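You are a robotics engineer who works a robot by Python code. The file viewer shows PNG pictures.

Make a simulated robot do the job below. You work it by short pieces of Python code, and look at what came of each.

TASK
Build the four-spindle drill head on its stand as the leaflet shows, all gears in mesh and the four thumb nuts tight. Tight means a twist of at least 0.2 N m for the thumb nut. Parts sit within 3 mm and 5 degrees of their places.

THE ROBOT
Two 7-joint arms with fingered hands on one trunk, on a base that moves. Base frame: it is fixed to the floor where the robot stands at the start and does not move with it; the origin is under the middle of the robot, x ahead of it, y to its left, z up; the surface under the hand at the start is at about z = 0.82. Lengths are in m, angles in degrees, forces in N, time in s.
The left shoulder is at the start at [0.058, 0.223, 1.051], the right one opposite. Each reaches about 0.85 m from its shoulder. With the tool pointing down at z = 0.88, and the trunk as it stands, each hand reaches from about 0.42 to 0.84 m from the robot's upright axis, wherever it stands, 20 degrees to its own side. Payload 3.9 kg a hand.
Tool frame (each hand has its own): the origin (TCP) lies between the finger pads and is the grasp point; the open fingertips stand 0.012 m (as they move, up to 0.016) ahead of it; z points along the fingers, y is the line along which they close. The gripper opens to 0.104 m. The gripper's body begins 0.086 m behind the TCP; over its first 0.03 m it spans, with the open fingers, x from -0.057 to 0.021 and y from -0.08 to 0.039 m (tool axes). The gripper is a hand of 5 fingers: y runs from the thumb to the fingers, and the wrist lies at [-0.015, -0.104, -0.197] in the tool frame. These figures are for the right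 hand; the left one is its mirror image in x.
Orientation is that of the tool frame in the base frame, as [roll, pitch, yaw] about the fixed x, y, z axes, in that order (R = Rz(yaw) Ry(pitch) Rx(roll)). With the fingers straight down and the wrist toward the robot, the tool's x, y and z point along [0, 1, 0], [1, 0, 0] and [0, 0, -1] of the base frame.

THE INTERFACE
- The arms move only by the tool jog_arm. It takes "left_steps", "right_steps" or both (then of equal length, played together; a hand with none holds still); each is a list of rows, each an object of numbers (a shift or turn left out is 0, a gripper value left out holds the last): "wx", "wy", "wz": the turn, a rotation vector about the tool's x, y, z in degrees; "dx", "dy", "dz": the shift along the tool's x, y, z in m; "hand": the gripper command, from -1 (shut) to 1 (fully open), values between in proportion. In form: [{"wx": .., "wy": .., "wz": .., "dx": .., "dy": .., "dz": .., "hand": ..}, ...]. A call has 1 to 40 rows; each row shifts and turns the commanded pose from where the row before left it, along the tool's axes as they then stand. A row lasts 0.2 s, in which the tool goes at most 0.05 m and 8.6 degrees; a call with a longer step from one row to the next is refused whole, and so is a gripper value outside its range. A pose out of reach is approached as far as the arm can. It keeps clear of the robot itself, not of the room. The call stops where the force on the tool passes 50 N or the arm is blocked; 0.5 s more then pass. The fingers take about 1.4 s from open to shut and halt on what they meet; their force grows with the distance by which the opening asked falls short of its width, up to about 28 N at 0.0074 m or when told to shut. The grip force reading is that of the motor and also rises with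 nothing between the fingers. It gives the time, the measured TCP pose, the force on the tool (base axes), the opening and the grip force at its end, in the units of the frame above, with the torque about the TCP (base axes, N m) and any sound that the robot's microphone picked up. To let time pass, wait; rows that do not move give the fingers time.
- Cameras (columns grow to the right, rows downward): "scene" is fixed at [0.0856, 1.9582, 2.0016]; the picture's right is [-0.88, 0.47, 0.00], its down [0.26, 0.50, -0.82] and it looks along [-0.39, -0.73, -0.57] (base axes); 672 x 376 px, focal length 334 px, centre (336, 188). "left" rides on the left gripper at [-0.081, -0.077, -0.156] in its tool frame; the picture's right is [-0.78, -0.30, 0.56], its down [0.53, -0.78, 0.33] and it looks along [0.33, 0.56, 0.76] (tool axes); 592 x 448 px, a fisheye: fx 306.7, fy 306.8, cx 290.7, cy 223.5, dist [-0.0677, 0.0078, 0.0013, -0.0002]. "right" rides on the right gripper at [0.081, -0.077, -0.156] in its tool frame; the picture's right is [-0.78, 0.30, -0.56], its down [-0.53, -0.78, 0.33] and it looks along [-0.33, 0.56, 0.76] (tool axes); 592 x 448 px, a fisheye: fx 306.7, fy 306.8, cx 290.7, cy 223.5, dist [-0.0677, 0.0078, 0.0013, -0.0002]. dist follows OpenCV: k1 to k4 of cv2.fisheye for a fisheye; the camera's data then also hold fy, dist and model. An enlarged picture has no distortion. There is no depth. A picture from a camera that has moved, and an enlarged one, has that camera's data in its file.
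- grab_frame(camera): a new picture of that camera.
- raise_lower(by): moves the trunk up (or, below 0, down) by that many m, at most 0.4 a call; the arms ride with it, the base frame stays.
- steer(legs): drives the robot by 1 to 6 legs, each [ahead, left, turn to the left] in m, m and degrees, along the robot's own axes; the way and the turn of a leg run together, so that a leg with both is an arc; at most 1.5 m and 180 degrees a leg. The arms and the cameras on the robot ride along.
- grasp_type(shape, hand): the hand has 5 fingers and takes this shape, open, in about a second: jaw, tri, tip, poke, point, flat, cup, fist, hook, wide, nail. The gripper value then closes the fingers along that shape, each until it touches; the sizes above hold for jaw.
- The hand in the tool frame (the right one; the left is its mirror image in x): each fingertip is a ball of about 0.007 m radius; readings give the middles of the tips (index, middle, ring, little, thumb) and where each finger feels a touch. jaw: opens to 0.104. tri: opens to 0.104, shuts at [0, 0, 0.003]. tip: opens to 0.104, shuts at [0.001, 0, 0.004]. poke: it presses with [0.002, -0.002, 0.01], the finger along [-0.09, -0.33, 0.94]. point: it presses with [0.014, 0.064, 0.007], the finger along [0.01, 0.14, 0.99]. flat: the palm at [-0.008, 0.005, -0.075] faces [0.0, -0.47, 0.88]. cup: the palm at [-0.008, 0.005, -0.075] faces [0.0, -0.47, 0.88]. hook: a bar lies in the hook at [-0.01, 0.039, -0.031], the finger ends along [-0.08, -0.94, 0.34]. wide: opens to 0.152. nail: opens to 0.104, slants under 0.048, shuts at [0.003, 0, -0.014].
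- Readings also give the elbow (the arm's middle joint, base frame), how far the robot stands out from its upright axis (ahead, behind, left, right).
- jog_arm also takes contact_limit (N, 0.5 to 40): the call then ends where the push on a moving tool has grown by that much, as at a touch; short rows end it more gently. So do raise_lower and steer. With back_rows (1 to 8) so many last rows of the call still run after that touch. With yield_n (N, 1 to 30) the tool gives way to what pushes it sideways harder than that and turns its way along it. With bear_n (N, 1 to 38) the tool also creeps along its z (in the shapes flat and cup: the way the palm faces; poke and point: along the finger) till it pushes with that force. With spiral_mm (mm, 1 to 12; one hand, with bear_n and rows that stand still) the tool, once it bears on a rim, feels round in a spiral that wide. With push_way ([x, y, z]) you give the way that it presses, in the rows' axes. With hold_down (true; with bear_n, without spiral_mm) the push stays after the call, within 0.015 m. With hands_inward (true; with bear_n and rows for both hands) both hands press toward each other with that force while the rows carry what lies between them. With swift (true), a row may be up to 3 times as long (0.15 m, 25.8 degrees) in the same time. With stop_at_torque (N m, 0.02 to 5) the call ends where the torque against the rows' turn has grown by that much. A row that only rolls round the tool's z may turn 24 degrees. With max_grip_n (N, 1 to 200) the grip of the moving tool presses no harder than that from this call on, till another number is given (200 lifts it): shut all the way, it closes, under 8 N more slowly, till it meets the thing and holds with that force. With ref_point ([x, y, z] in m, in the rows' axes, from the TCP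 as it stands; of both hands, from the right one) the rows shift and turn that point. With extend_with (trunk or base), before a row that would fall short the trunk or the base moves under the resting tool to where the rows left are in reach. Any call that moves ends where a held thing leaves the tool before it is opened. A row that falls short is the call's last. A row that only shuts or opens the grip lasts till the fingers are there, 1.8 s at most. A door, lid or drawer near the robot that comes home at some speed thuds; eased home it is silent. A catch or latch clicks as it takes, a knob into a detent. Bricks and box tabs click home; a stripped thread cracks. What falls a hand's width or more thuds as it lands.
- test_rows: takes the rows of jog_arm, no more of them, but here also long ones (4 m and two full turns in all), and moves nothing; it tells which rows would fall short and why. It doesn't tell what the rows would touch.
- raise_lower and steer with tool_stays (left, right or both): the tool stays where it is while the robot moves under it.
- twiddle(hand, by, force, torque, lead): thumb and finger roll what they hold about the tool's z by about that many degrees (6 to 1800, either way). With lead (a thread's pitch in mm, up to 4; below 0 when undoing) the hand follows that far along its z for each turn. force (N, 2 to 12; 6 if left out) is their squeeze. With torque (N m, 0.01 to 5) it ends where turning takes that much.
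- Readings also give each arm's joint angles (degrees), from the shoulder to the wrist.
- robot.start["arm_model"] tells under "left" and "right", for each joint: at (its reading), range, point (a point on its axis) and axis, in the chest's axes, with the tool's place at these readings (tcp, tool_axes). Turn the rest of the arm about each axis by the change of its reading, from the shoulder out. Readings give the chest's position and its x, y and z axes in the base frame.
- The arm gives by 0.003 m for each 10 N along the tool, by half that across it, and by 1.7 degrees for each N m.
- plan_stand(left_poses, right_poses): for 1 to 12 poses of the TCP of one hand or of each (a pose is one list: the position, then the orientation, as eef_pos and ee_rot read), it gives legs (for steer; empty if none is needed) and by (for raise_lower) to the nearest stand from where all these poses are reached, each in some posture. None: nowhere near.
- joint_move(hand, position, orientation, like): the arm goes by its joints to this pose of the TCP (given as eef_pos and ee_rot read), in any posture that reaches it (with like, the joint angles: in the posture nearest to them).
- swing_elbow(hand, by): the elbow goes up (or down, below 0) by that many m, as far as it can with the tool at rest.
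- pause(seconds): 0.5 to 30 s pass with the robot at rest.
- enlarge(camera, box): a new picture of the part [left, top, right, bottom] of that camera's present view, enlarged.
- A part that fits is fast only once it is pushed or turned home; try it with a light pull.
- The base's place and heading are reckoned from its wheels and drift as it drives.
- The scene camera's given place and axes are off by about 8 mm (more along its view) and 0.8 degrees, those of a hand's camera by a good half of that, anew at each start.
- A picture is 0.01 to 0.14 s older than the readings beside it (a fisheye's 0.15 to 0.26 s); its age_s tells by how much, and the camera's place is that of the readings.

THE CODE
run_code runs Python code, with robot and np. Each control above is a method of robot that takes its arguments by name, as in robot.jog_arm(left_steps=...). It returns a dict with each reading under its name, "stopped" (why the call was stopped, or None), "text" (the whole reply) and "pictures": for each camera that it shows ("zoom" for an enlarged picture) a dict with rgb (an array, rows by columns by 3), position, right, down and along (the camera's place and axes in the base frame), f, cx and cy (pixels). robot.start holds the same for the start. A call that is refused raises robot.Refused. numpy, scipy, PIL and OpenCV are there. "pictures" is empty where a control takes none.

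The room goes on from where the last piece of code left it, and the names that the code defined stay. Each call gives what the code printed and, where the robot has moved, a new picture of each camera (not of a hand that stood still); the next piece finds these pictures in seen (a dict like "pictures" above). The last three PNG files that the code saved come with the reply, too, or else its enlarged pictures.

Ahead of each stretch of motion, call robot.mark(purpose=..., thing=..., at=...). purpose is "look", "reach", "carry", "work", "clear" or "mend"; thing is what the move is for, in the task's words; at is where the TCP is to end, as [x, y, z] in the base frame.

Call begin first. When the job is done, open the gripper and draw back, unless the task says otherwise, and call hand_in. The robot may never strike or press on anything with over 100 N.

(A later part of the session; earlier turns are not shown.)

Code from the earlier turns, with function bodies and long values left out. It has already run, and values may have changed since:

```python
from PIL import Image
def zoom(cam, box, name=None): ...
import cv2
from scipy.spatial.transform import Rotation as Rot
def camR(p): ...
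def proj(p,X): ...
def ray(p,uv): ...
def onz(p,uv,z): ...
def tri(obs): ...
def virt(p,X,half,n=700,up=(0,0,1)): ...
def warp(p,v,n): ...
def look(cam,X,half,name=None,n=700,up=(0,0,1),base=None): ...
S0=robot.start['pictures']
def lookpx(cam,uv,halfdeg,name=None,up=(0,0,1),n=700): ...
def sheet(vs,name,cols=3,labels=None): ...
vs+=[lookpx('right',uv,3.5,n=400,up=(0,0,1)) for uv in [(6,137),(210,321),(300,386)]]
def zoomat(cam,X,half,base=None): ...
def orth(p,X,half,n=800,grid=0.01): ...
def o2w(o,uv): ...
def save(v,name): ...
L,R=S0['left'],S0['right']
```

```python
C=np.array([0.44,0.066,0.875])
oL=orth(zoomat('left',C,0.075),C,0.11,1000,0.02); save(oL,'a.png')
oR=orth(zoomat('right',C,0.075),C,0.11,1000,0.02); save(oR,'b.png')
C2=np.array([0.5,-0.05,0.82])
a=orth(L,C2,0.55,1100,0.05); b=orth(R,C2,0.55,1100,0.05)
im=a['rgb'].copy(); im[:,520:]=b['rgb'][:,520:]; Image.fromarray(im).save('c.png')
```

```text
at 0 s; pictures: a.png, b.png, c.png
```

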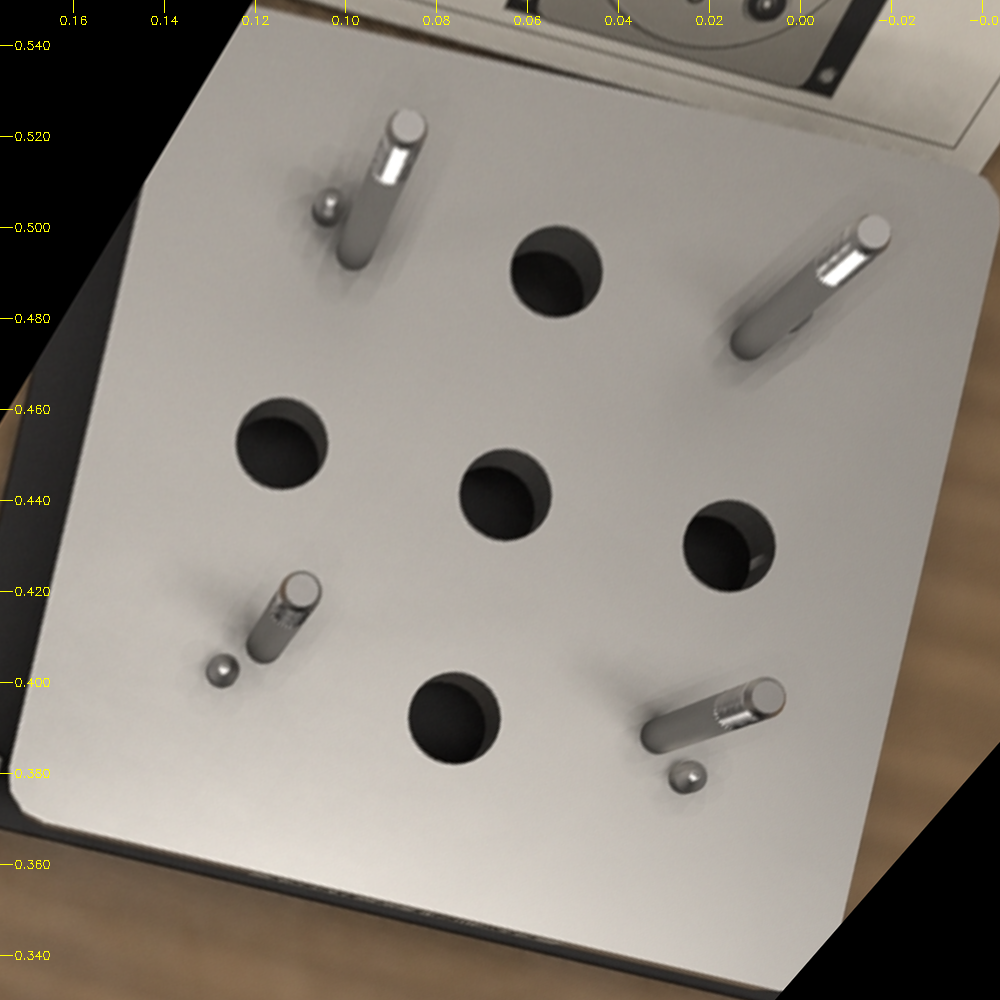

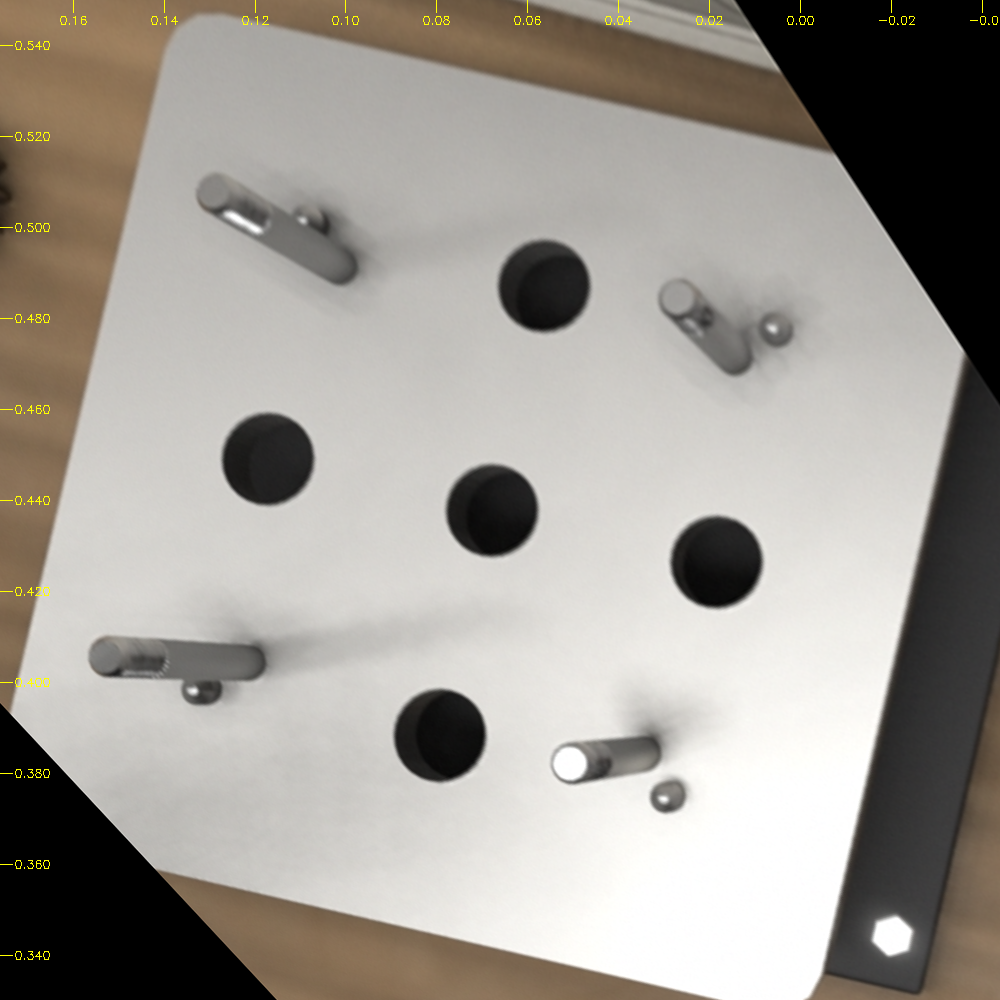

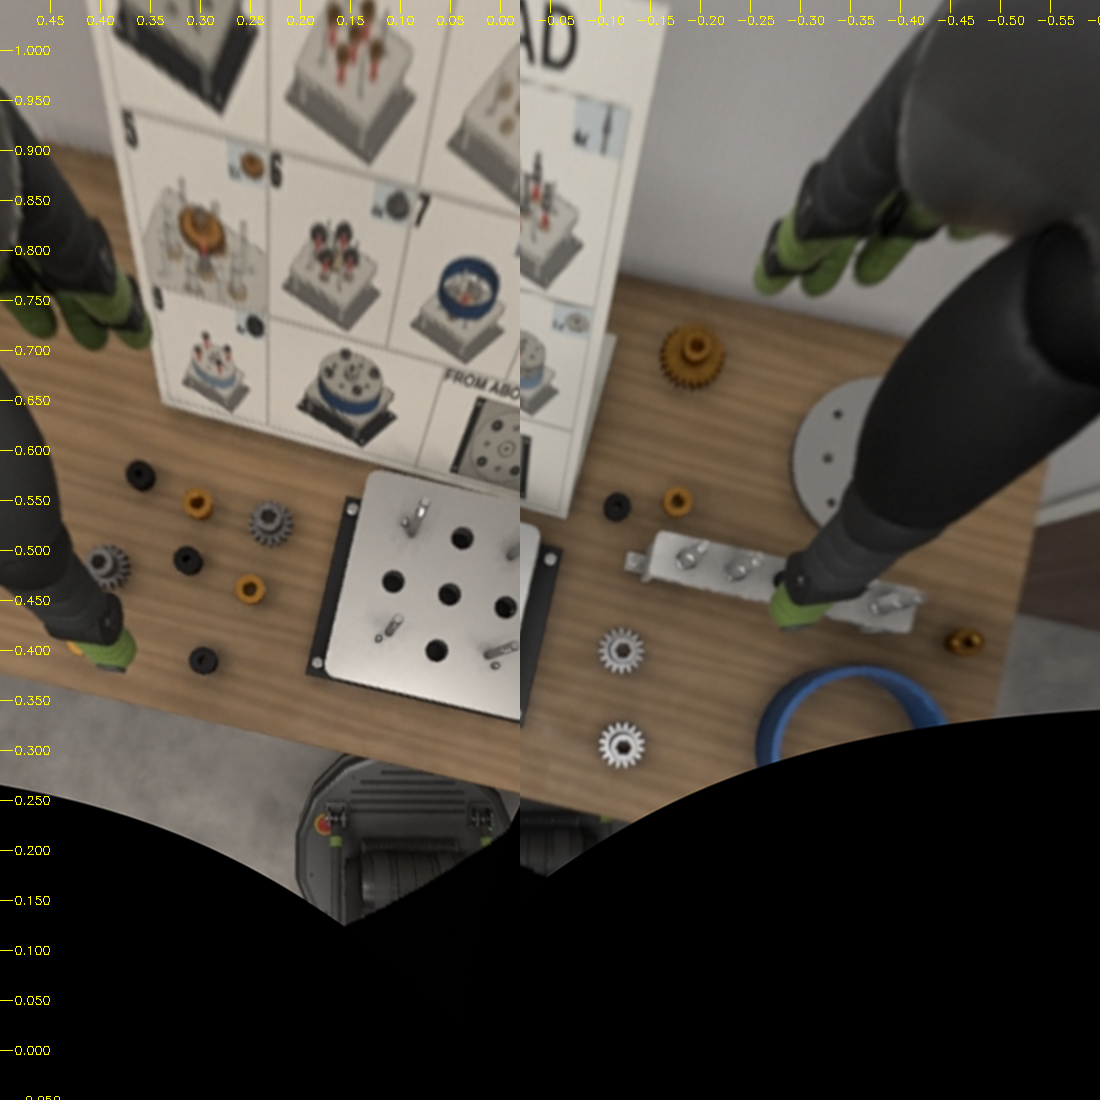

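```python
from scipy.optimize import least_squares, minimize
AM=robot.start['arm_model']
def fk(hand,q,full=False):
    m=AM[hand]; Rm=np.eye(3); t=np.zeros(3); pts=[]
    for i in range(7):
        a=np.array(m['axis'][i]); a/=np.linalg.norm(a); p=np.array(m['point'][i])
        pts.append(Rm@p+t)
        Ri=Rot.from_rotvec(a*np.radians(q[i]-m['at'][i])).as_matrix()
        t=Rm@(p-Ri@p)+t; Rm=Rm@Ri
    P=Rm@np.array(m['tcp'])+t; Rt=Rm@np.array(m['tool_axes']).T
    return (P,Rt,pts) if full else (P,Rt)
st=robot.start
CH=np.array(st['chest position']); CA=np.array(st['chest axes']).T
for h in ['left','right']:
    P,Rt=fk(h,st[h+'_joint angles']); print(CH+CA@P, Rot.from_matrix(CA@Rt).as_euler('xyz',degrees=True))
def Rdown(h):
    # h: heading of tool y (thumb->fingers) in deg from base x
    return Rot.from_euler('xyz',[180,0,90+h],degrees=True).as_matrix()
print(Rdown(0))
def ik(hand,P,Rw,q0=None,ch=CH,ca=CA):
    m=AM[hand]; rg=np.array(m['range']); q0=np.array(m['at'] if q0 is None else q0,float)
    q0=np.clip(q0,rg[:,0]+1,rg[:,1]-1)
    Pc=ca.T@(np.array(P)-ch); Rc=ca.T@Rw
    mid=rg.mean(1); hw=(rg[:,1]-rg[:,0])/2
    def f(q):
        p,r=fk(hand,q)
        return np.r_[(p-Pc)*1000, Rot.from_matrix(r@Rc.T).as_rotvec()*200, 1.0*((q-mid)/hw)**6]
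    s=least_squares(f,q0,bounds=(rg[:,0],rg[:,1]),max_nfev=60)
    e=np.linalg.norm(s.fun[:6]); marg=np.minimum(s.x-rg[:,0],rg[:,1]-s.x)
    return s.x,e,marg
for back,up in [(0,0),(0,0.1),(0.08,0),(0.08,0.08)]:
    print('back',back,'up',up)
    for hand,name,P in [('right','stand',(0.44,0.066,0.9)),('right','standHi',(0.39,0.077,1.0)),('right','biggear',(0.69,-0.19,0.835)),('right','gear',(0.305,-0.12,0.835)),('right','ring',(0.30,-0.35,0.84)),('left','stand',(0.44,0.066,0.9)),('left','standHi',(0.39,0.077,1.0))]:
        out=[]
        sg=1 if hand=='right' else -1
        for h in [-30,0,30,60,90,120]:
            q,e,mg=ik(hand,P,Rdown(h*sg),ch=CH+[-back,0,up])
            out.append('%4d:%s'%(h*sg,('%3.0f(j%d)'%(mg.min(),mg.argmin()+1) if e<1 else '   --  ')))
        print(hand,name.ljust(8),' '.join(out))
```

```text
[0.4199 0.2459 1.1121] [-179.9776    0.0087   90.0035]
[ 0.475  -0.1384  1.1249] [-179.9497   -0.037    89.9568]
[[ 0.  1.  0.]
 [ 1. -0. -0.]
 [ 0.  0. -1.]]
back 0 up 0
right stand     -30: 18(j2)    0: 29(j2)   30: 30(j4)   60: 26(j7)   90:   --    120:  0(j3)
right standHi   -30: 18(j2)    0: 29(j2)   30: 29(j4)   60: 29(j7)   90:   --    120:   --  
right biggear   -30: 42(j6)    0: 41(j7)   30:   --     60:   --     90:   --    120:   --  
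right gear      -30:   --      0:   --     30:   --     60:   --     90:   --    120:   --  
right ring      -30:   --      0:   --     30:  3(j4)   60:  4(j2)   90:   --    120:   --  
left stand      30: 24(j4)    0: 16(j4)  -30: 17(j4)  -60: 24(j4)  -90: 36(j4) -120: 33(j6)
left standHi    30: 20(j4)    0: 13(j4)  -30: 13(j4)  -60: 20(j4)  -90: 30(j4) -120: 28(j6)
back 0 up 0.1
right stand     -30: 17(j2)    0: 27(j2)   30: 30(j4)   60: 34(j4)   90:   --    120:   --  
right standHi   -30: 15(j2)    0: 25(j2)   30: 23(j4)   60: 26(j4)   90:   --    120:  3(j3)
right biggear   -30: 39(j5)    0: 43(j3)   30:   --     60:   --     90:   --    120:   --  
right gear      -30:  0(j4)    0:   --     30:   --     60:  1(j4)   90:   --    120:   --  
right ring      -30:   --      0:   --     30:  8(j4)   60: 18(j4)   90:   --    120:   --  
left stand      30: 24(j6)    0: 17(j4)  -30: 17(j4)  -60: 24(j4)  -90: 36(j4) -120: 39(j6)
left standHi    30: 14(j4)    0:  7(j4)  -30:  6(j4)  -60: 13(j4)  -90: 24(j4) -120: 35(j6)
back 0.08 up 0
right stand     -30: 19(j2)    0: 30(j2)   30: 39(j2)   60:  7(j7)   90:   --    120:   --  
right standHi   -30: 18(j2)    0: 29(j2)   30: 38(j2)   60: 14(j7)   90:   --    120:  2(j5)
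right biggear   -30: 29(j4)    0: 20(j7)   30:   --     60:   --     90:   --    120:   --  
right gear      -30:  7(j4)    0:  1(j4)   30:  3(j4)   60: 10(j7)   90:   --    120:   --  
right ring      -30:  1(j4)    0:  5(j4)   30:   --     60:  5(j2)   90:   --    120:   --  
left stand      30: 28(j6)    0: 32(j4)  -30: 33(j4)  -60: 42(j4)  -90: 41(j6) -120: 28(j6)
left standHi    30: 24(j6)    0: 27(j4)  -30: 28(j4)  -60: 36(j4)  -90: 36(j6) -120: 24(j6)
back 0.08 up 0.08
right stand     -30: 19(j2)    0: 29(j2)   30: 39(j2)   60: 11(j7)   90:   --    120:   --  
right standHi   -30: 17(j2)    0: 28(j2)   30: 37(j4)   60: 18(j7)   90:   --    120:  0(j3)
right biggear   -30: 21(j4)    0: 20(j7)   30:   --     60:   --     90:   --    120:   --  
right gear      -30: 10(j4)    0:  5(j4)   30:  6(j4)   60: 14(j4)   90:   --    120:   --  
right ring      -30:  5(j4)    0:  8(j4)   30: 18(j4)   60: 11(j2)   90:   --    120:   --  
left stand      30: 27(j6)    0: 32(j4)  -30: 33(j4)  -60: 42(j4)  -90: 46(j6) -120: 32(j6)
left standHi    30: 27(j6)    0: 22(j4)  -30: 23(j4)  -60: 31(j4)  -90: 42(j6) -120: 29(j6)
at 0 s; pictures: none, as the robot has not moved
```

```python
from scipy.ndimage import map_coordinates, gaussian_filter
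def circ(c,r,n=90,a0=0,a1=360):
    t=np.radians(np.linspace(a0,a1,n,endpoint=False)); return np.stack([c[0]+r*np.cos(t),c[1]+r*np.sin(t),np.full(n,c[2])],1)
def fitcirc(p,c,r,win=0.002,iters=3,sign=0,fixr=False,arc=None,n=120,sig=1.0):
    # fit a horizontal circle at height c[2]; returns centre, radius, rms, inlier share
    img=gaussian_filter(p['rgb'].astype(float),(sig,sig,0)); c=np.array(c,float)
    t=np.radians(np.linspace(0,360,n,endpoint=False)) if arc is None else np.radians(np.linspace(arc[0],arc[1],n))
    for it in range(iters):
        w=win if it==0 else max(win/2**it,0.0006)
        ds=np.linspace(-w,w,41)
        P=np.stack([c[0]+np.outer(np.cos(t),r+ds),c[1]+np.outer(np.sin(t),r+ds),np.full((n,41),c[2])],-1)
        uv=proj(p,P.reshape(-1,3))
        I=np.stack([map_coordinates(img[:,:,k],[uv[:,1],uv[:,0]],order=1,mode='nearest').reshape(n,41) for k in range(3)],-1)
        G=np.gradient(I,axis=1)
        g=np.linalg.norm(G,axis=2) if sign==0 else sign*G.sum(2)
        j=g[:,1:-1].argmax(1)+1; i=np.arange(n)
        den=g[i,j-1]-2*g[i,j]+g[i,j+1]; off=np.clip(0.5*(g[i,j-1]-g[i,j+1])/np.where(np.abs(den)<1e-9,-1e-9,den),-1,1)
        rr=r+ds[j]+off*(ds[1]-ds[0]); Q=np.stack([c[0]+rr*np.cos(t),c[1]+rr*np.sin(t)],1)
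        f=lambda x:(np.hypot(Q[:,0]-x[0],Q[:,1]-x[1])-(r if fixr else x[2]))*1000
        s=least_squares(f,[c[0],c[1],r],loss='cauchy',f_scale=0.15,x_scale=0.001)
        c[:2]=s.x[:2]; r=r if fixr else s.x[2]
    e=f(s.x); inl=np.abs(e)<0.3
    return c,r,np.sqrt(np.mean(e[inl]**2)) if inl.any() else 9,inl.mean()
def draw(v,pts,col=(255,0,0)):
    uv=proj(v,pts)
    for a in uv: cv2.circle(v['rgb'],(int(round(a[0]*16)),int(round(a[1]*16))),12,col,-1,cv2.LINE_AA,4)
def vw(p,X,half,n=400,up=(0,0,1)):
    v,n=virt(p,X,half,n,up); v['rgb']=warp(p,v,n); return v
Z0={}
oo={'left':oL,'right':oR}
hp={'left':dict(C=(505,494),F=(556,271),N=(454,717),L=(282,443),R=(729,545)),'right':dict(C=(492,510),F=(544,285),N=(440,735),L=(268,459),R=(717,561))}
sp={'left':dict(FL=(408,128),FR=(873,232),NL=(301,590),NR=(765,696)),'right':dict(FL=(214,192),FR=(678,298),NL=(106,656),NR=(570,763))}
H0={}
for cam in ['left','right']:
    for k,uv in hp[cam].items():
        X=o2w(oo[cam],uv)[0]; z=zoomat(cam,X,0.025,S0[cam]); Z0[cam,k]=z
        c,r,e,f=fitcirc(z,X,0.0101,sign=1); H0[cam,k]=c; print(cam,k,c,round(r*2000,2),round(e,3),f)
for k in sp['left']:
    X,res=tri([(oo[c]['src'],proj(oo[c]['src'],o2w(oo[c],sp[c][k]))) for c in sp]); print(k,X,res)
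    for cam in sp: Z0[cam,k]=zoomat(cam,X,0.025,S0[cam])
for k in hp['left']:
    print(k,tri([(Z0[c,k],proj(Z0[c,k],H0[c,k])) for c in hp]))
parts0=dict(nutA=(0.575,0.36,.825),bushA=(0.546,0.303,.83),gearA=(0.525,0.229,.83),nutB=(0.489,0.312,.825),bushB=(0.46,0.25,.83),nutC=(0.39,0.297,.825),gearB=(0.48,0.39,.83),bushC=(0.41,0.42,.83),
 nutD=(0.543,-0.117,.825),bushD=(0.548,-0.177,.83),big=(0.69,-0.19,.83),bushE=(0.405,-0.46,.83),gearC=(0.40,-0.12,.83),gearD=(0.305,-0.12,.83))
for k,X in parts0.items():
    for cam in ['left','right','scene']:
        uv=proj(S0[cam],X)[0]; Hh,Ww=S0[cam]['rgb'].shape[:2]
        if 3<uv[0]<Ww-3 and 3<uv[1]<Hh-3:
            try: Z0[cam,k]=zoomat(cam,X,0.04 if cam!='scene' else 0.06,S0[cam])
            except Exception as e: print(cam,k,e)
print([k for k in Z0])
vs=[];lb=[]
for k in ['bushA','bushB','bushD','nutD','gearA','big','gearC']:
    for cam in ['left','right']:
        if (cam,k) in Z0: vs.append(vw(Z0[cam,k],parts0[k],0.035,350)); lb.append(cam+k)
sheet(vs,'a.png',4,lb)
```

```text
left C [0.4411 0.0649 0.875 ] 20.49 0.028 1.0
left F [0.4901 0.0537 0.875 ] 20.49 0.034 1.0
left N [0.3919 0.0761 0.875 ] 20.51 0.034 1.0
left L [0.4523 0.1141 0.875 ] 20.49 0.029 1.0
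left R [0.4298 0.0157 0.875 ] 20.52 0.035 1.0
right C [0.4377 0.0677 0.875 ] 20.53 0.043 1.0
right F [0.487  0.0562 0.875 ] 20.57 0.034 1.0
right N [0.3882 0.0792 0.875 ] 20.52 0.055 1.0
right L [0.449 0.117 0.875] 20.51 0.043 1.0
right R [0.4263 0.0183 0.875 ] 20.57 0.036 1.0
FL [0.491  0.0993 0.9405] [np.float64(0.0007899972967830443), np.float64(0.0007899972967829323)]
FR [0.4718 0.0139 0.94  ] [np.float64(0.0010979867723546078), np.float64(0.0010979867723544556)]
NL [0.4058 0.1189 0.9413] [np.float64(0.0012334843659714701), np.float64(0.0012334843659713738)]
NR [0.3863 0.0337 0.9405] [np.float64(0.0014715454700883193), np.float64(0.0014715454700883444)]
C (array([0.4383, 0.0662, 0.8811]), [np.float64(0.0012761170261252769), np.float64(0.0012761170261252994)])
F (array([0.4869, 0.055 , 0.8804]), [np.float64(0.0010819906786330776), np.float64(0.0010819906786328766)])
N (array([0.3897, 0.0773, 0.8818]), [np.float64(0.0013687295349233102), np.float64(0.0013687295349232502)])
L (array([0.4493, 0.1147, 0.8815]), [np.float64(0.0011505715720642443), np.float64(0.0011505715720642226)])
R (array([0.4272, 0.0176, 0.8808]), [np.float64(0.0013141160706083444), np.float64(0.0013141160706084)])
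[('left', 'C'), ('left', 'F'), ('left', 'N'), ('left', 'L'), ('left', 'R'), ('right', 'C'), ('right', 'F'), ('right', 'N'), ('right', 'L'), ('right', 'R'), ('left', 'FL'), ('right', 'FL'), ('left', 'FR'), ('right', 'FR'), ('left', 'NL'), ('right', 'NL'), ('left', 'NR'), ('right', 'NR'), ('left', 'nutA'), ('right', 'nutA'), ('scene', 'nutA'), ('left', 'bushA'), ('right', 'bushA'), ('scene', 'bushA'), ('left', 'gearA'), ('right', 'gearA'), ('scene', 'gearA'), ('left', 'nutB'), ('scene', 'nutB'), ('left', 'bushB'), ('scene', 'bushB'), ('left', 'nutC'), ('scene', 'nutC'), ('left', 'gearB'), ('scene', 'gearB'), ('left', 'bushC'), ('scene', 'bushC'), ('left', 'nutD'), ('right', 'nutD'), ('scene', 'nutD'), ('left', 'bushD'), ('right', 'bushD'), ('scene', 'bushD'), ('left', 'big'), ('right', 'big'), ('scene', 'big'), ('right', 'bushE'), ('scene', 'bushE'), ('left', 'gearC'), ('right', 'gearC'), ('scene', 'gearC'), ('right', 'gearD'), ('scene', 'gearD')]
at 0 s; pictures: a.png
```

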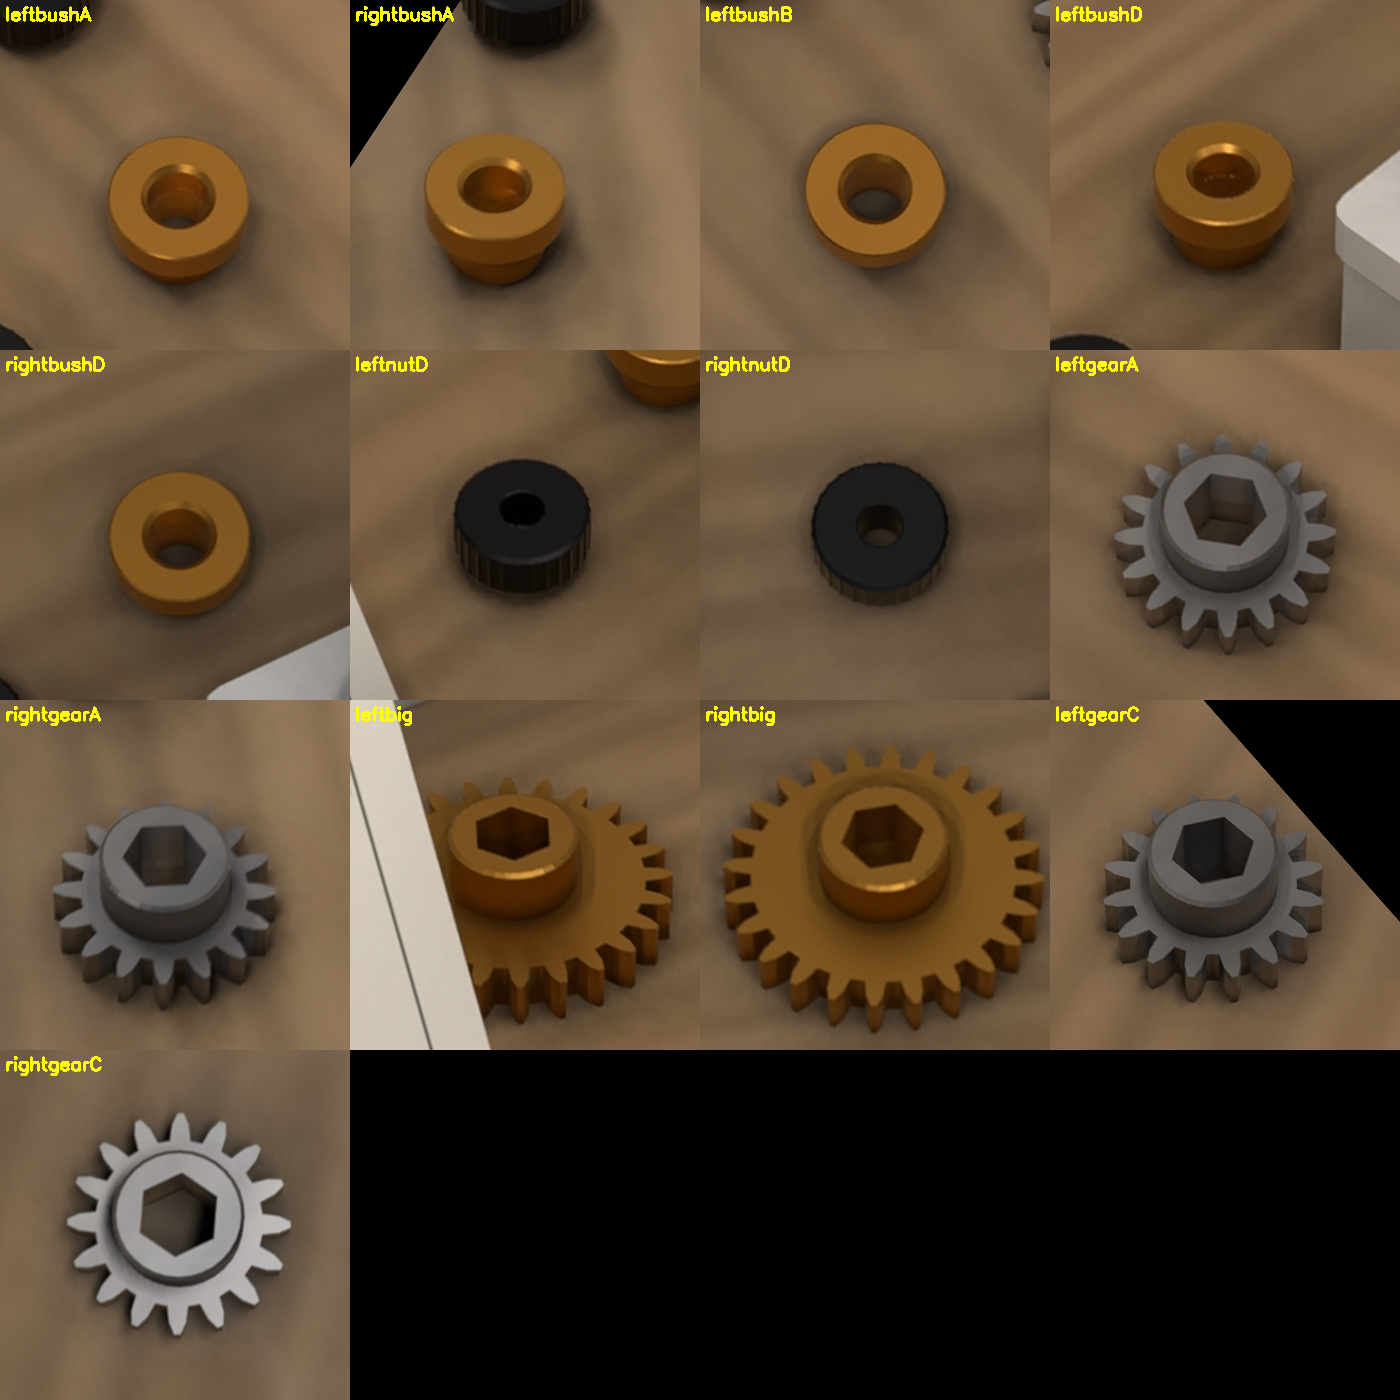

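```python
v1=lookpx('left',(570,122),6,n=500)
v2=lookpx('left',(572,55),7,n=500)
v3=lookpx('right',(222,328),8,n=500)
v4=lookpx('right',(300,305),8,n=500)
v5=lookpx('right',(256,428),10,n=500)
v6=lookpx('scene',(148,170),3,n=500)
sheet([v1,v2,v3,v4,v5,v6],'a.png')
# leaflet corners
print('BR',tri([(L,(517,148)),(R,(155,258))]))
print('TL',tri([(L,(210,89)),(S0['scene'],(20,214))]))
print('TR',tri([(R,(299,111)),(S0['scene'],(60,168))]))
print('BL',tri([(L,(306,224)),(S0['scene'],(81,254))]), onz(L,(306,224),0.81))
v=lookpx('left',(328,48),4,'b.png',n=600)
```

```text
BR (array([ 0.5362, -0.0668,  0.814 ]), [np.float64(0.0005807783930452501), np.float64(0.0005807783930454283)])
TL (array([0.7788, 0.2945, 1.0784]), [np.float64(0.002410840229374402), np.float64(0.0024108402293756092)])
TR (array([ 0.6797, -0.1046,  1.0744]), [np.float64(0.003305282362781797), np.float64(0.0033052823627827076)])
BL (array([0.65  , 0.3368, 0.8073]), [np.float64(0.0043344037602996745), np.float64(0.00433440376029998)]) [[0.6534 0.3362 0.81  ]]
at 0 s; pictures: a.png, b.png
```

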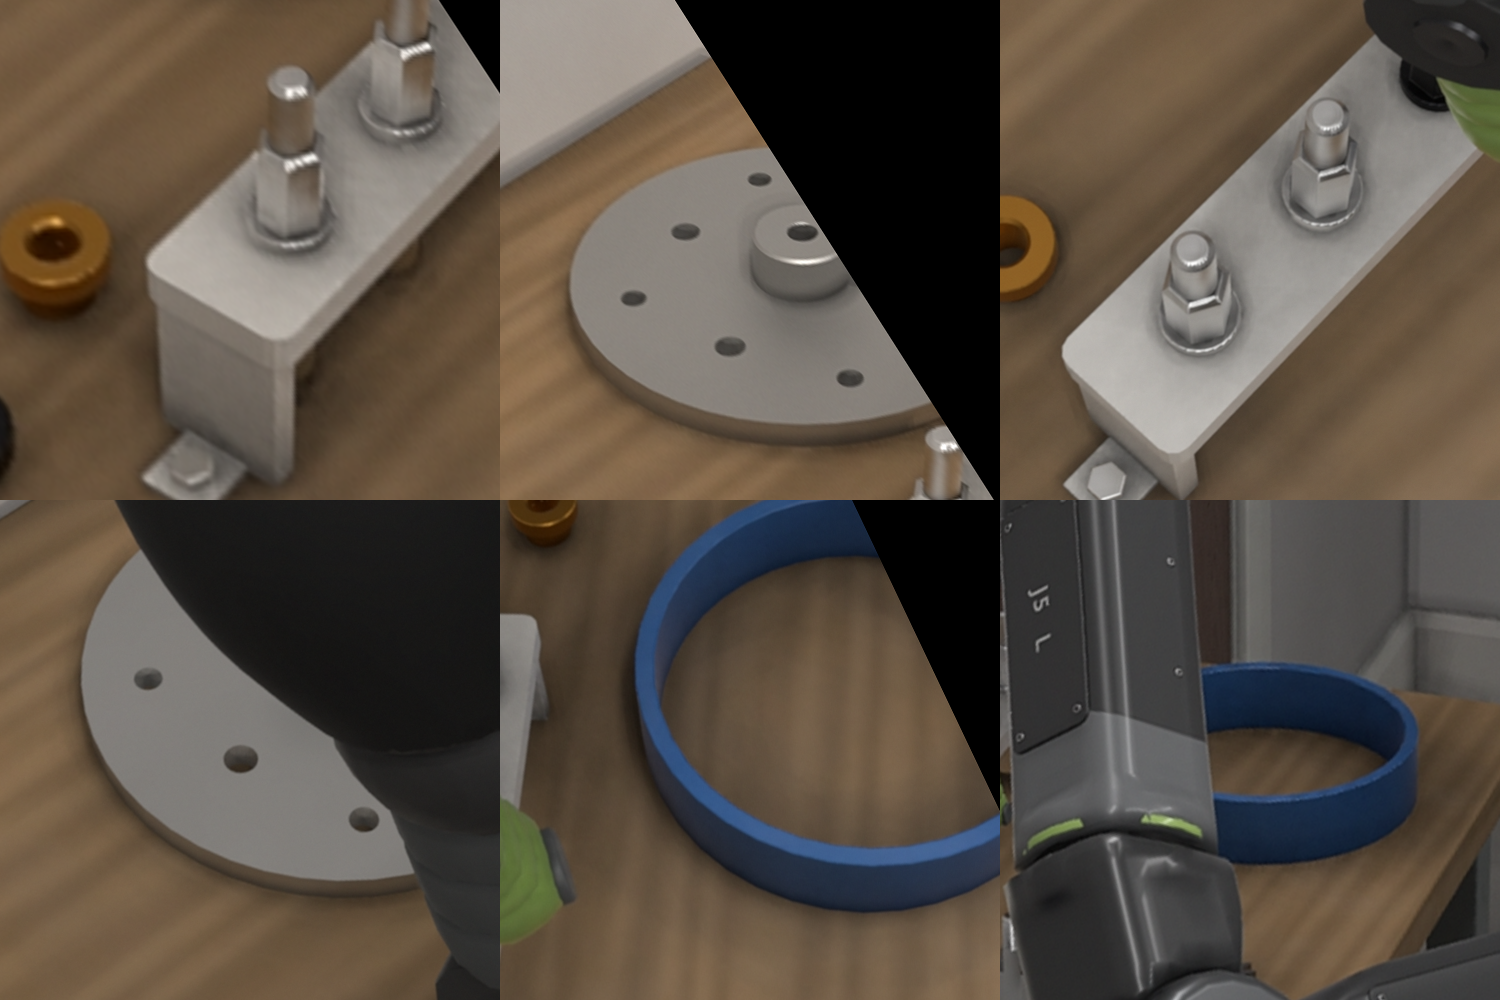

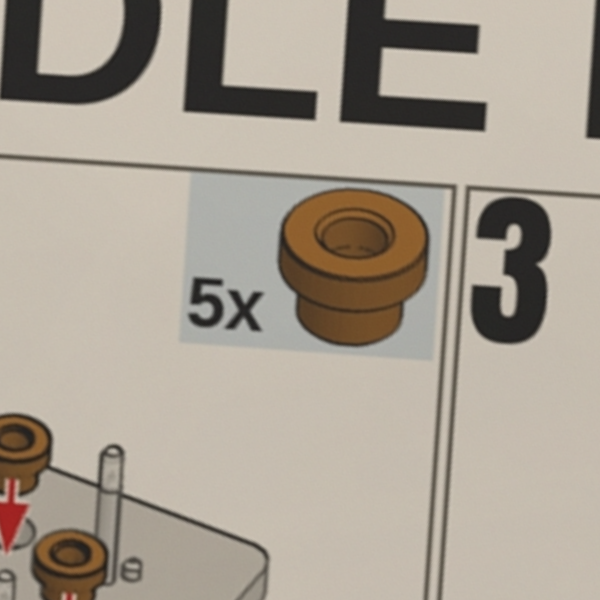

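```python
ST=dict(robot.start)
def pose(hand):
    return np.array(ST[hand+'_eef_pos'],float), Rot.from_euler('xyz',ST[hand+'_ee_rot'],degrees=True).as_matrix()
def mkrow(P0,R0,P1,R1,g=None):
    d=R0.T@(np.array(P1)-P0); w=Rot.from_matrix(R0.T@R1).as_rotvec(degrees=True)
    r=dict(dx=float(d[0]),dy=float(d[1]),dz=float(d[2]),wx=float(w[0]),wy=float(w[1]),wz=float(w[2]))
    if g is not None: r['hand']=float(g)
    return r
def test(hand,poses):
    P,Rm=pose(hand); rows=[]
    for P1,R1 in poses:
        rows.append(mkrow(P,Rm,P1,R1)); P,Rm=np.array(P1),R1
    return robot.test_rows(**{hand+'_steps':rows})
r=test('right',[((0.79,-0.19,0.93),Rdown(20)),((0.79,-0.19,0.83),Rdown(20))]); print(r)
r=test('right',[((0.54,0.066,0.98),Rdown(20)),((0.54,0.066,0.9),Rdown(20))]); print(r)
```

```text
{'stopped': None, 'text': 'right hand would fall short: row 1, 2 (row 1: joint 7 at its end (1 is at the shoulder); short by 0.057 m and 3.0 degrees; the last pose is in reach with the trunk moved by -0.15 m; with extend_with the robot looks for a place from which the rows are in reach)\nright fingertips at the last pose, as now bent (base frame): [[0.841, -0.164, 0.827], [0.848, -0.18, 0.826], [0.854, -0.196, 0.83], [0.857, -0.211, 0.849], [0.733, -0.21, 0.828]]', 'right hand would fall short': 'row 1, 2 (row 1: joint 7 at its end (1 is at the shoulder); short by 0.057 m and 3.0 degrees; the last pose is in reach with the trunk moved by -0.15 m; with extend_with the robot looks for a place from which the rows are in reach)', 'right fingertips at the last pose, as now bent (base frame)': [[0.841, -0.164, 0.827], [0.848, -0.18, 0.826], [0.854, -0.196, 0.83], [0.857, -0.211, 0.849], [0.733, -0.21, 0.828]], 'pictures': {}}
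{'stopped': None, 'text': 'every row is in reach\nright fingertips at the last pose, as now bent (base frame): [[0.591, 0.092, 0.897], [0.598, 0.076, 0.896], [0.604, 0.06, 0.9], [0.607, 0.045, 0.919], [0.484, 0.046, 0.898]]', 'every row is in reach': '', 'right fingertips at the last pose, as now bent (base frame)': [[0.591, 0.092, 0.897], [0.598, 0.076, 0.896], [0.604, 0.06, 0.9], [0.607, 0.045, 0.919], [0.484, 0.046, 0.898]], 'pictures': {}}
at 0 s; pictures: scene
```

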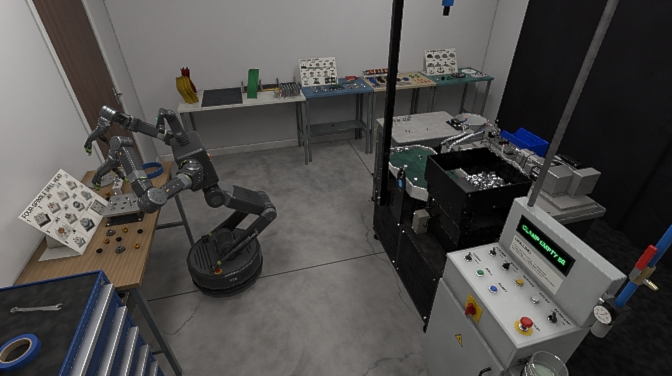

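```python
import re
def ok(hand,poses):
    r=test(hand,poses)
    if 'every row is in reach' in r: return 'ok'
    t=r[hand+' hand would fall short']; m=re.search(r'joint (\d)',t); s=re.search(r'short by ([\d.]+)',t)
    return ('j'+m.group(1) if m else t[14:26])+(':'+s.group(1)[2:] if s else '')
T=[('right','stand',(0.44,0.066,0.9)),('right','standN',(0.39,0.077,0.9)),('right','big',(0.69,-0.19,0.83)),('right','gearD',(0.305,-0.12,0.83)),('right','gearC',(0.40,-0.12,0.83)),('right','ring',(0.33,-0.28,0.84)),('right','cover',(0.59,-0.37,0.83)),('right','bushE',(0.405,-0.46,0.83)),('right','rack1',(0.48,-0.175,0.9)),('right','rack5',(0.43,-0.37,0.9)),('right','nutD',(0.543,-0.117,0.83)),('left','stand',(0.44,0.066,0.9)),('left','nutC',(0.39,0.297,0.83)),('left','gearD',(0.305,-0.12,0.83))]
for back in [0.0,0.07,0.12]:
    print('back',back)
    for hand,name,P in T:
        sg=1 if hand=='right' else -1; P=np.array(P)+[back,0,0]
        print(hand,name.ljust(7),' '.join(('%d=%s'%(h*sg,ok(hand,[(P+[0,0,0.1],Rdown(h*sg)),(P,Rdown(h*sg))]))).ljust(13) for h in [-60,-40,-20,0,20,40,60,80]))
```

```text
back 0.0
right stand   -60=ok        -40=ok        -20=ok        0=ok          20=ok         40=ok         60=ok         80=j7:018    
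right standN  -60=ok        -40=ok        -20=ok        0=ok          20=ok         40=ok         60=ok         80=ok        
right big     -60=ok        -40=ok        -20=ok        0=ok          20=ok         40=j7:063     60=j7:117     80=j7:149    
right gearD   -60=ok        -40=j4:091    -20=j4:045    0=j4:061      20=j4:064     40=j4:054     60=j4:025     80=j6:006    
right gearC   -60=ok        -40=ok        -20=ok        0=ok          20=ok         40=ok         60=ok         80=j7:046    
right ring    -60=j4:018    -40=j4:047    -20=j4:058    0=j4:052      20=j4:02      40=j7:007     60=j6:045     80=j6:087    
right cover   -60=ok        -40=ok        -20=ok        0=ok          20=j7:02      40=j7:103     60=j7:147     80=j7:178    
right bushE   -60=ok        -40=ok        -20=ok        0=ok          20=j7:063     40=j7:131     60=j7:176     80=j7:206    
right rack1   -60=ok        -40=ok        -20=ok        0=ok          20=ok         40=ok         60=j7:019     80=j7:045    
right rack5   -60=ok        -40=ok        -20=ok        0=ok          20=ok         40=j7:054     60=j7:1       80=j7:125    
right nutD    -60=ok        -40=ok        -20=ok        0=ok          20=ok         40=ok         60=j7:036     80=j7:073    
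left stand   60=ok         40=ok         20=ok         0=ok          -20=ok        -40=ok        -60=ok        -80=ok       
left nutC    60=ok         40=ok         20=ok         0=ok          -20=ok        -40=ok        -60=ok        -80=ok       
left gearD   60=1: the arm w:023 40=ok         20=ok         0=ok          -20=ok        -40=ok        -60=ok        -80=ok       
back 0.07
right stand   -60=ok        -40=ok        -20=ok        0=ok          20=ok         40=ok         60=ok         80=j7:05     
right standN  -60=ok        -40=ok        -20=ok        0=ok          20=ok         40=ok         60=ok         80=j7:026    
right big     -60=1: the arm i:019 -40=ok        -20=ok        0=ok          20=j7:03      40=j7:107     60=j7:157     80=j7:19     
right gearD   -60=ok        -40=ok        -20=ok        0=j4:06       20=j4:06      40=ok         60=ok         80=j7:04     
right gearC   -60=ok        -40=ok        -20=ok        0=ok          20=ok         40=ok         60=j7:012     80=j7:059    
right ring    -60=ok        -40=ok        -20=ok        0=ok          20=ok         40=j7:01      60=j7:062     80=j7:096    
right cover   -60=ok        -40=ok        -20=ok        0=ok          20=j7:054     40=j7:13      60=j7:175     80=j7:204    
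right bushE   -60=ok        -40=ok        -20=ok        0=ok          20=j7:064     40=j7:136     60=j7:18      80=j7:209    
right rack1   -60=ok        -40=ok        -20=ok        0=ok          20=ok         40=ok         60=j7:038     80=j7:061    
right rack5   -60=ok        -40=ok        -20=ok        0=ok          20=ok         40=j7:068     60=j7:11      80=j7:135    
right nutD    -60=ok        -40=ok        -20=ok        0=ok          20=ok         40=ok         60=j7:063     80=j7:102    
left stand   60=ok         40=ok         20=ok         0=ok          -20=ok        -40=ok        -60=ok        -80=ok       
left nutC    60=ok         40=ok         20=ok         0=ok          -20=ok        -40=ok        -60=ok        -80=ok       
left gearD   60=ok         40=ok         20=ok         0=ok          -20=ok        -40=ok        -60=ok        -80=ok       
back 0.12
right stand   -60=ok        -40=ok        -20=ok        0=ok          20=ok         40=ok         60=j7:009     80=j7:071    
right standN  -60=ok        -40=ok        -20=ok        0=ok          20=ok         40=ok         60=ok         80=j7:05     
right big     -60=1: the arm i:069 -40=1: the arm i:046 -20=1: the arm i:029 0=j7:026      20=j7:077     40=j7:144     60=j7:19      80=j7:222    
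right gearD   -60=ok        -40=ok        -20=ok        0=ok          20=ok         40=ok         60=ok         80=j7:049    
right gearC   -60=ok        -40=ok        -20=ok        0=ok          20=ok         40=ok         60=j7:029     80=j7:07     
right ring    -60=ok        -40=ok        -20=ok        0=ok          20=ok         40=j7:013     60=j7:066     80=j7:101    
right cover   -60=ok        -40=ok        -20=ok        0=ok          20=j7:083     40=j7:154     60=j7:197     80=j7:227    
right bushE   -60=ok        -40=ok        -20=ok        0=ok          20=j7:071     40=j7:143     60=j7:186     80=j7:216    
right rack1   -60=ok        -40=ok        -20=ok        0=ok          20=ok         40=j7:012     60=j7:056     80=j7:082    
right rack5   -60=ok        -40=ok        -20=ok        0=ok          20=j7:011     40=j7:081     60=j7:118     80=j7:145    
right nutD    -60=ok        -40=ok        -20=ok        0=ok          20=ok         40=j7:023     60=j7:087     80=j7:124    
left stand   60=ok         40=ok         20=ok         0=ok          -20=ok        -40=ok        -60=ok        -80=ok       
left nutC    60=ok         40=ok         20=ok         0=ok          -20=ok        -40=ok        -60=ok        -80=ok       
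left gearD   60=ok         40=ok         20=ok         0=ok          -20=ok        -40=ok        -60=ok        -80=ok
at 0 s; pictures: scene
```

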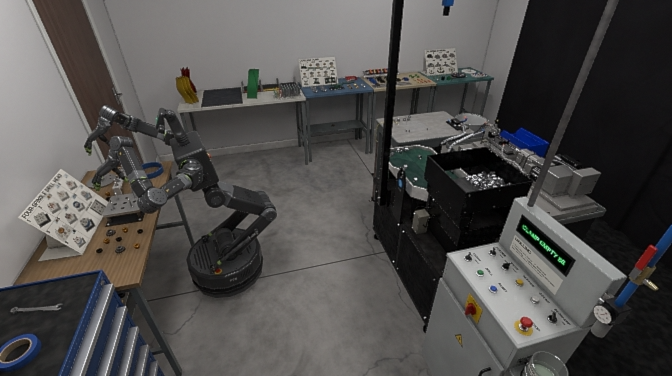

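```python
def upd(r):
    for k,v in r.items():
        if k not in('pictures',): ST[k]=v
    return r
robot.mark(purpose='reach',thing='bushing',at=[0.46,0.25,0.83])
r=upd(robot.grasp_type(shape='tri',hand='left')); print(r['text'])
r=upd(robot.grasp_type(shape='tri',hand='right')); print(r['text'])
v=look('scene',[0.42,0.245,1.15],0.12,'a.png',n=800)
```

```text
clock: 0.9
left_eef_pos: [0.4211, 0.2456, 1.1115]
left_ee_rot: [-179.9, 0.1, 90.0]
left_force: [0.4, 0.2, -0.5]
left_moment: [0.0, -0.01, 0.0]
left_opening: 0.1022
left_gripper_force: 0.0
left_shape: tri
left_fingertips: [[-0.008, 0.0581, 0.0034], [0.0096, 0.0589, 0.0043], [0.0251, -0.0081, -0.0499], [0.0357, -0.0086, -0.0551], [0.0009, -0.059, 0.0017]]
left_joint angles: [111.7, 53.5, -48.3, 116.4, 85.7, -115.2, 56.6]
left_elbow: [0.2574, 0.4782, 1.1072]
right_eef_pos: [0.4756, -0.1397, 1.1249]
right_ee_rot: [-179.9, 0.0, 90.0]
right_force: [-0.1, 0.0, -0.3]
right_moment: [0.0, 0.01, -0.01]
right_opening: 0.1037
right_gripper_force: 0.0
right_shape: jaw
right_fingertips: [[0.0062, 0.058, 0.0033], [-0.0105, 0.059, 0.004], [-0.0281, 0.0585, 0.0001], [-0.043, 0.0573, -0.0196], [0.0, -0.0592, 0.002]]
right_joint angles: [120.3, 36.0, -63.1, 104.1, -99.1, 109.5, -116.6]
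right_elbow: [0.3125, -0.4018, 1.1591]
trunk travel left (down, up): [-0.175, 0.216]
robot x, y, heading: [0.0029, 0.0006, -0.1]
stands out: [0.552, 0.424, 0.557, 0.476]
chest position: [0.0211, 0.0019, 1.0563]
chest axes: [[0.9858, -0.0001, -0.1682], [0.0, 1.0, -0.0005], [0.1682, 0.0005, 0.9858]]
clock: 1.8
left_eef_pos: [0.4211, 0.2456, 1.1115]
left_ee_rot: [-179.9, 0.1, 89.9]
left_force: [-0.1, 0.7, -0.2]
left_moment: [-0.03, -0.04, 0.05]
left_opening: 0.1022
left_gripper_force: 0.0
left_shape: tri
left_fingertips: [[-0.008, 0.0581, 0.0034], [0.0096, 0.0589, 0.0043], [0.0251, -0.0067, -0.0544], [0.0374, -0.0084, -0.0608], [0.0002, -0.0605, 0.002]]
left_joint angles: [111.7, 53.5, -48.3, 116.4, 85.7, -115.2, 56.6]
left_elbow: [0.2574, 0.4782, 1.1072]
right_eef_pos: [0.4756, -0.1397, 1.1248]
right_ee_rot: [-180.0, 0.0, 90.0]
right_force: [-0.5, 0.5, 0.0]
right_moment: [0.0, 0.02, 0.01]
right_opening: 0.1023
right_gripper_force: 0.1
right_shape: tri
right_fingertips: [[0.0084, 0.0581, 0.0031], [-0.0088, 0.0592, 0.0032], [-0.0253, -0.0079, -0.0499], [-0.0357, -0.0086, -0.054], [0.0, -0.0592, 0.002]]
right_joint angles: [120.3, 36.0, -63.1, 104.1, -99.1, 109.6, -116.6]
right_elbow: [0.3125, -0.4018, 1.1591]
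trunk travel left (down, up): [-0.175, 0.216]
robot x, y, heading: [0.0029, 0.0006, -0.1]
stands out: [0.552, 0.424, 0.557, 0.476]
chest position: [0.0211, 0.0019, 1.0563]
chest axes: [[0.9858, -0.0001, -0.1682], [0.0, 1.0, -0.0005], [0.1682, 0.0005, 0.9858]]
at 2 s; pictures: scene, a.png
```

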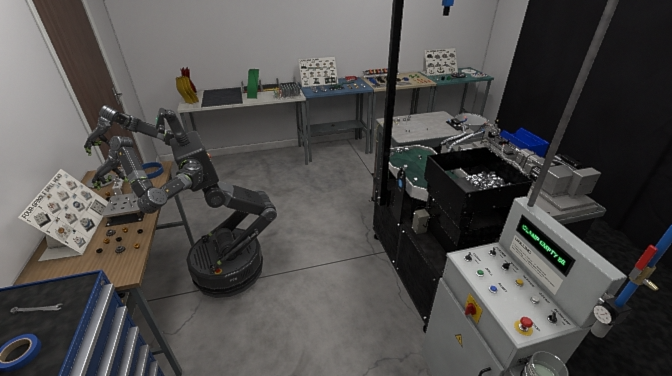

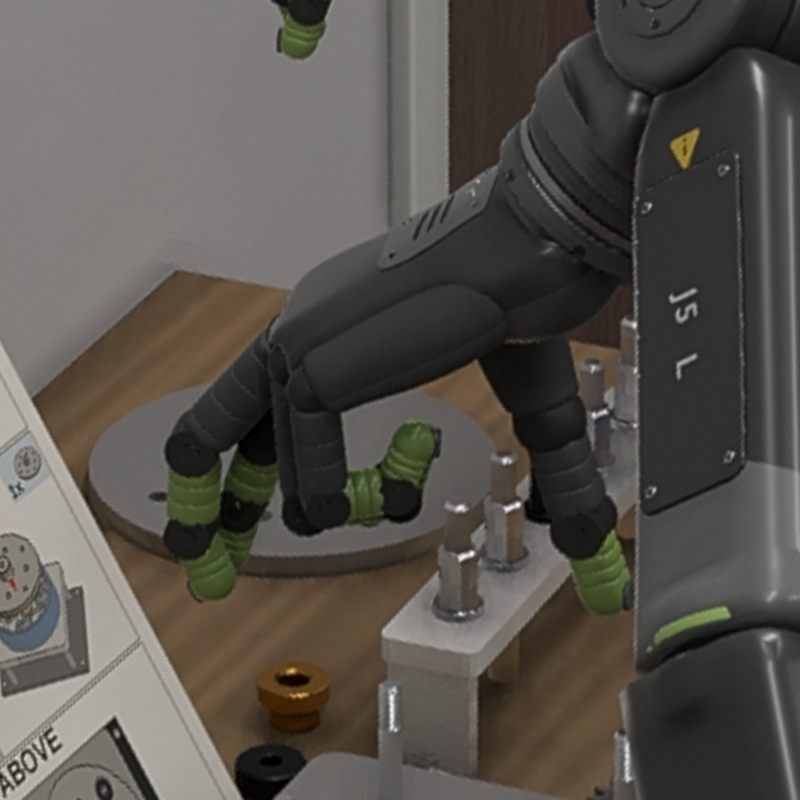

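```python
def orthp(p,O,eu,ev,half,n=800,grid=0.01,lab=(0,0)):
    # plane view: eu to the right, ev downward
    u,w=np.meshgrid(np.arange(n),np.arange(n)); s=2*half/n
    P=np.array(O)+np.outer(u.ravel()*s-half,eu)+np.outer(w.ravel()*s-half,ev)
    uv=proj(p,P).astype(np.float32)
    im=cv2.remap(p['rgb'],uv[:,0].reshape(n,n),uv[:,1].reshape(n,n),cv2.INTER_CUBIC)
    if grid:
        ov=im.copy()
        for ax in (0,1):
            for x in np.arange(np.ceil((lab[ax]-half)/grid)*grid,lab[ax]+half,grid):
                r=int(round((x-lab[ax]+half)/s))
                if ax==0: cv2.line(ov,(r,0),(r,n),(255,255,0),1); cv2.putText(im,'%d'%round(x*1000),(r-10,12),cv2.FONT_HERSHEY_SIMPLEX,0.38,(255,255,0),1)
                else: cv2.line(ov,(0,r),(n,r),(255,255,0),1); cv2.putText(im,'%d'%round(x*1000),(2,r),cv2.FONT_HERSHEY_SIMPLEX,0.38,(255,255,0),1)
        im=cv2.addWeighted(im,0.8,ov,0.2,0)
    return dict(rgb=im)
P,Rm=pose('left'); sc=v['src']
tips=np.array(ST['left_fingertips']); W=P+tips@Rm.T
v=vw(sc,[0.42,0.245,1.15],0.12,800); draw(v,W); save(v,'a.png')
print(proj(v,W))
vr=lookpx('right',(310,240),30,'b.png',n=800,up=(0,0,1))
vl=lookpx('left',(250,240),30,'c.png',n=800,up=(0,0,1))
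```

```text
[[214.5448 496.6929]
 [199.3242 524.9469]
 [401.4091 390.8678]
 [398.9541 389.7913]
 [593.1012 538.4656]]
at 2 s; pictures: a.png, b.png, c.png
```

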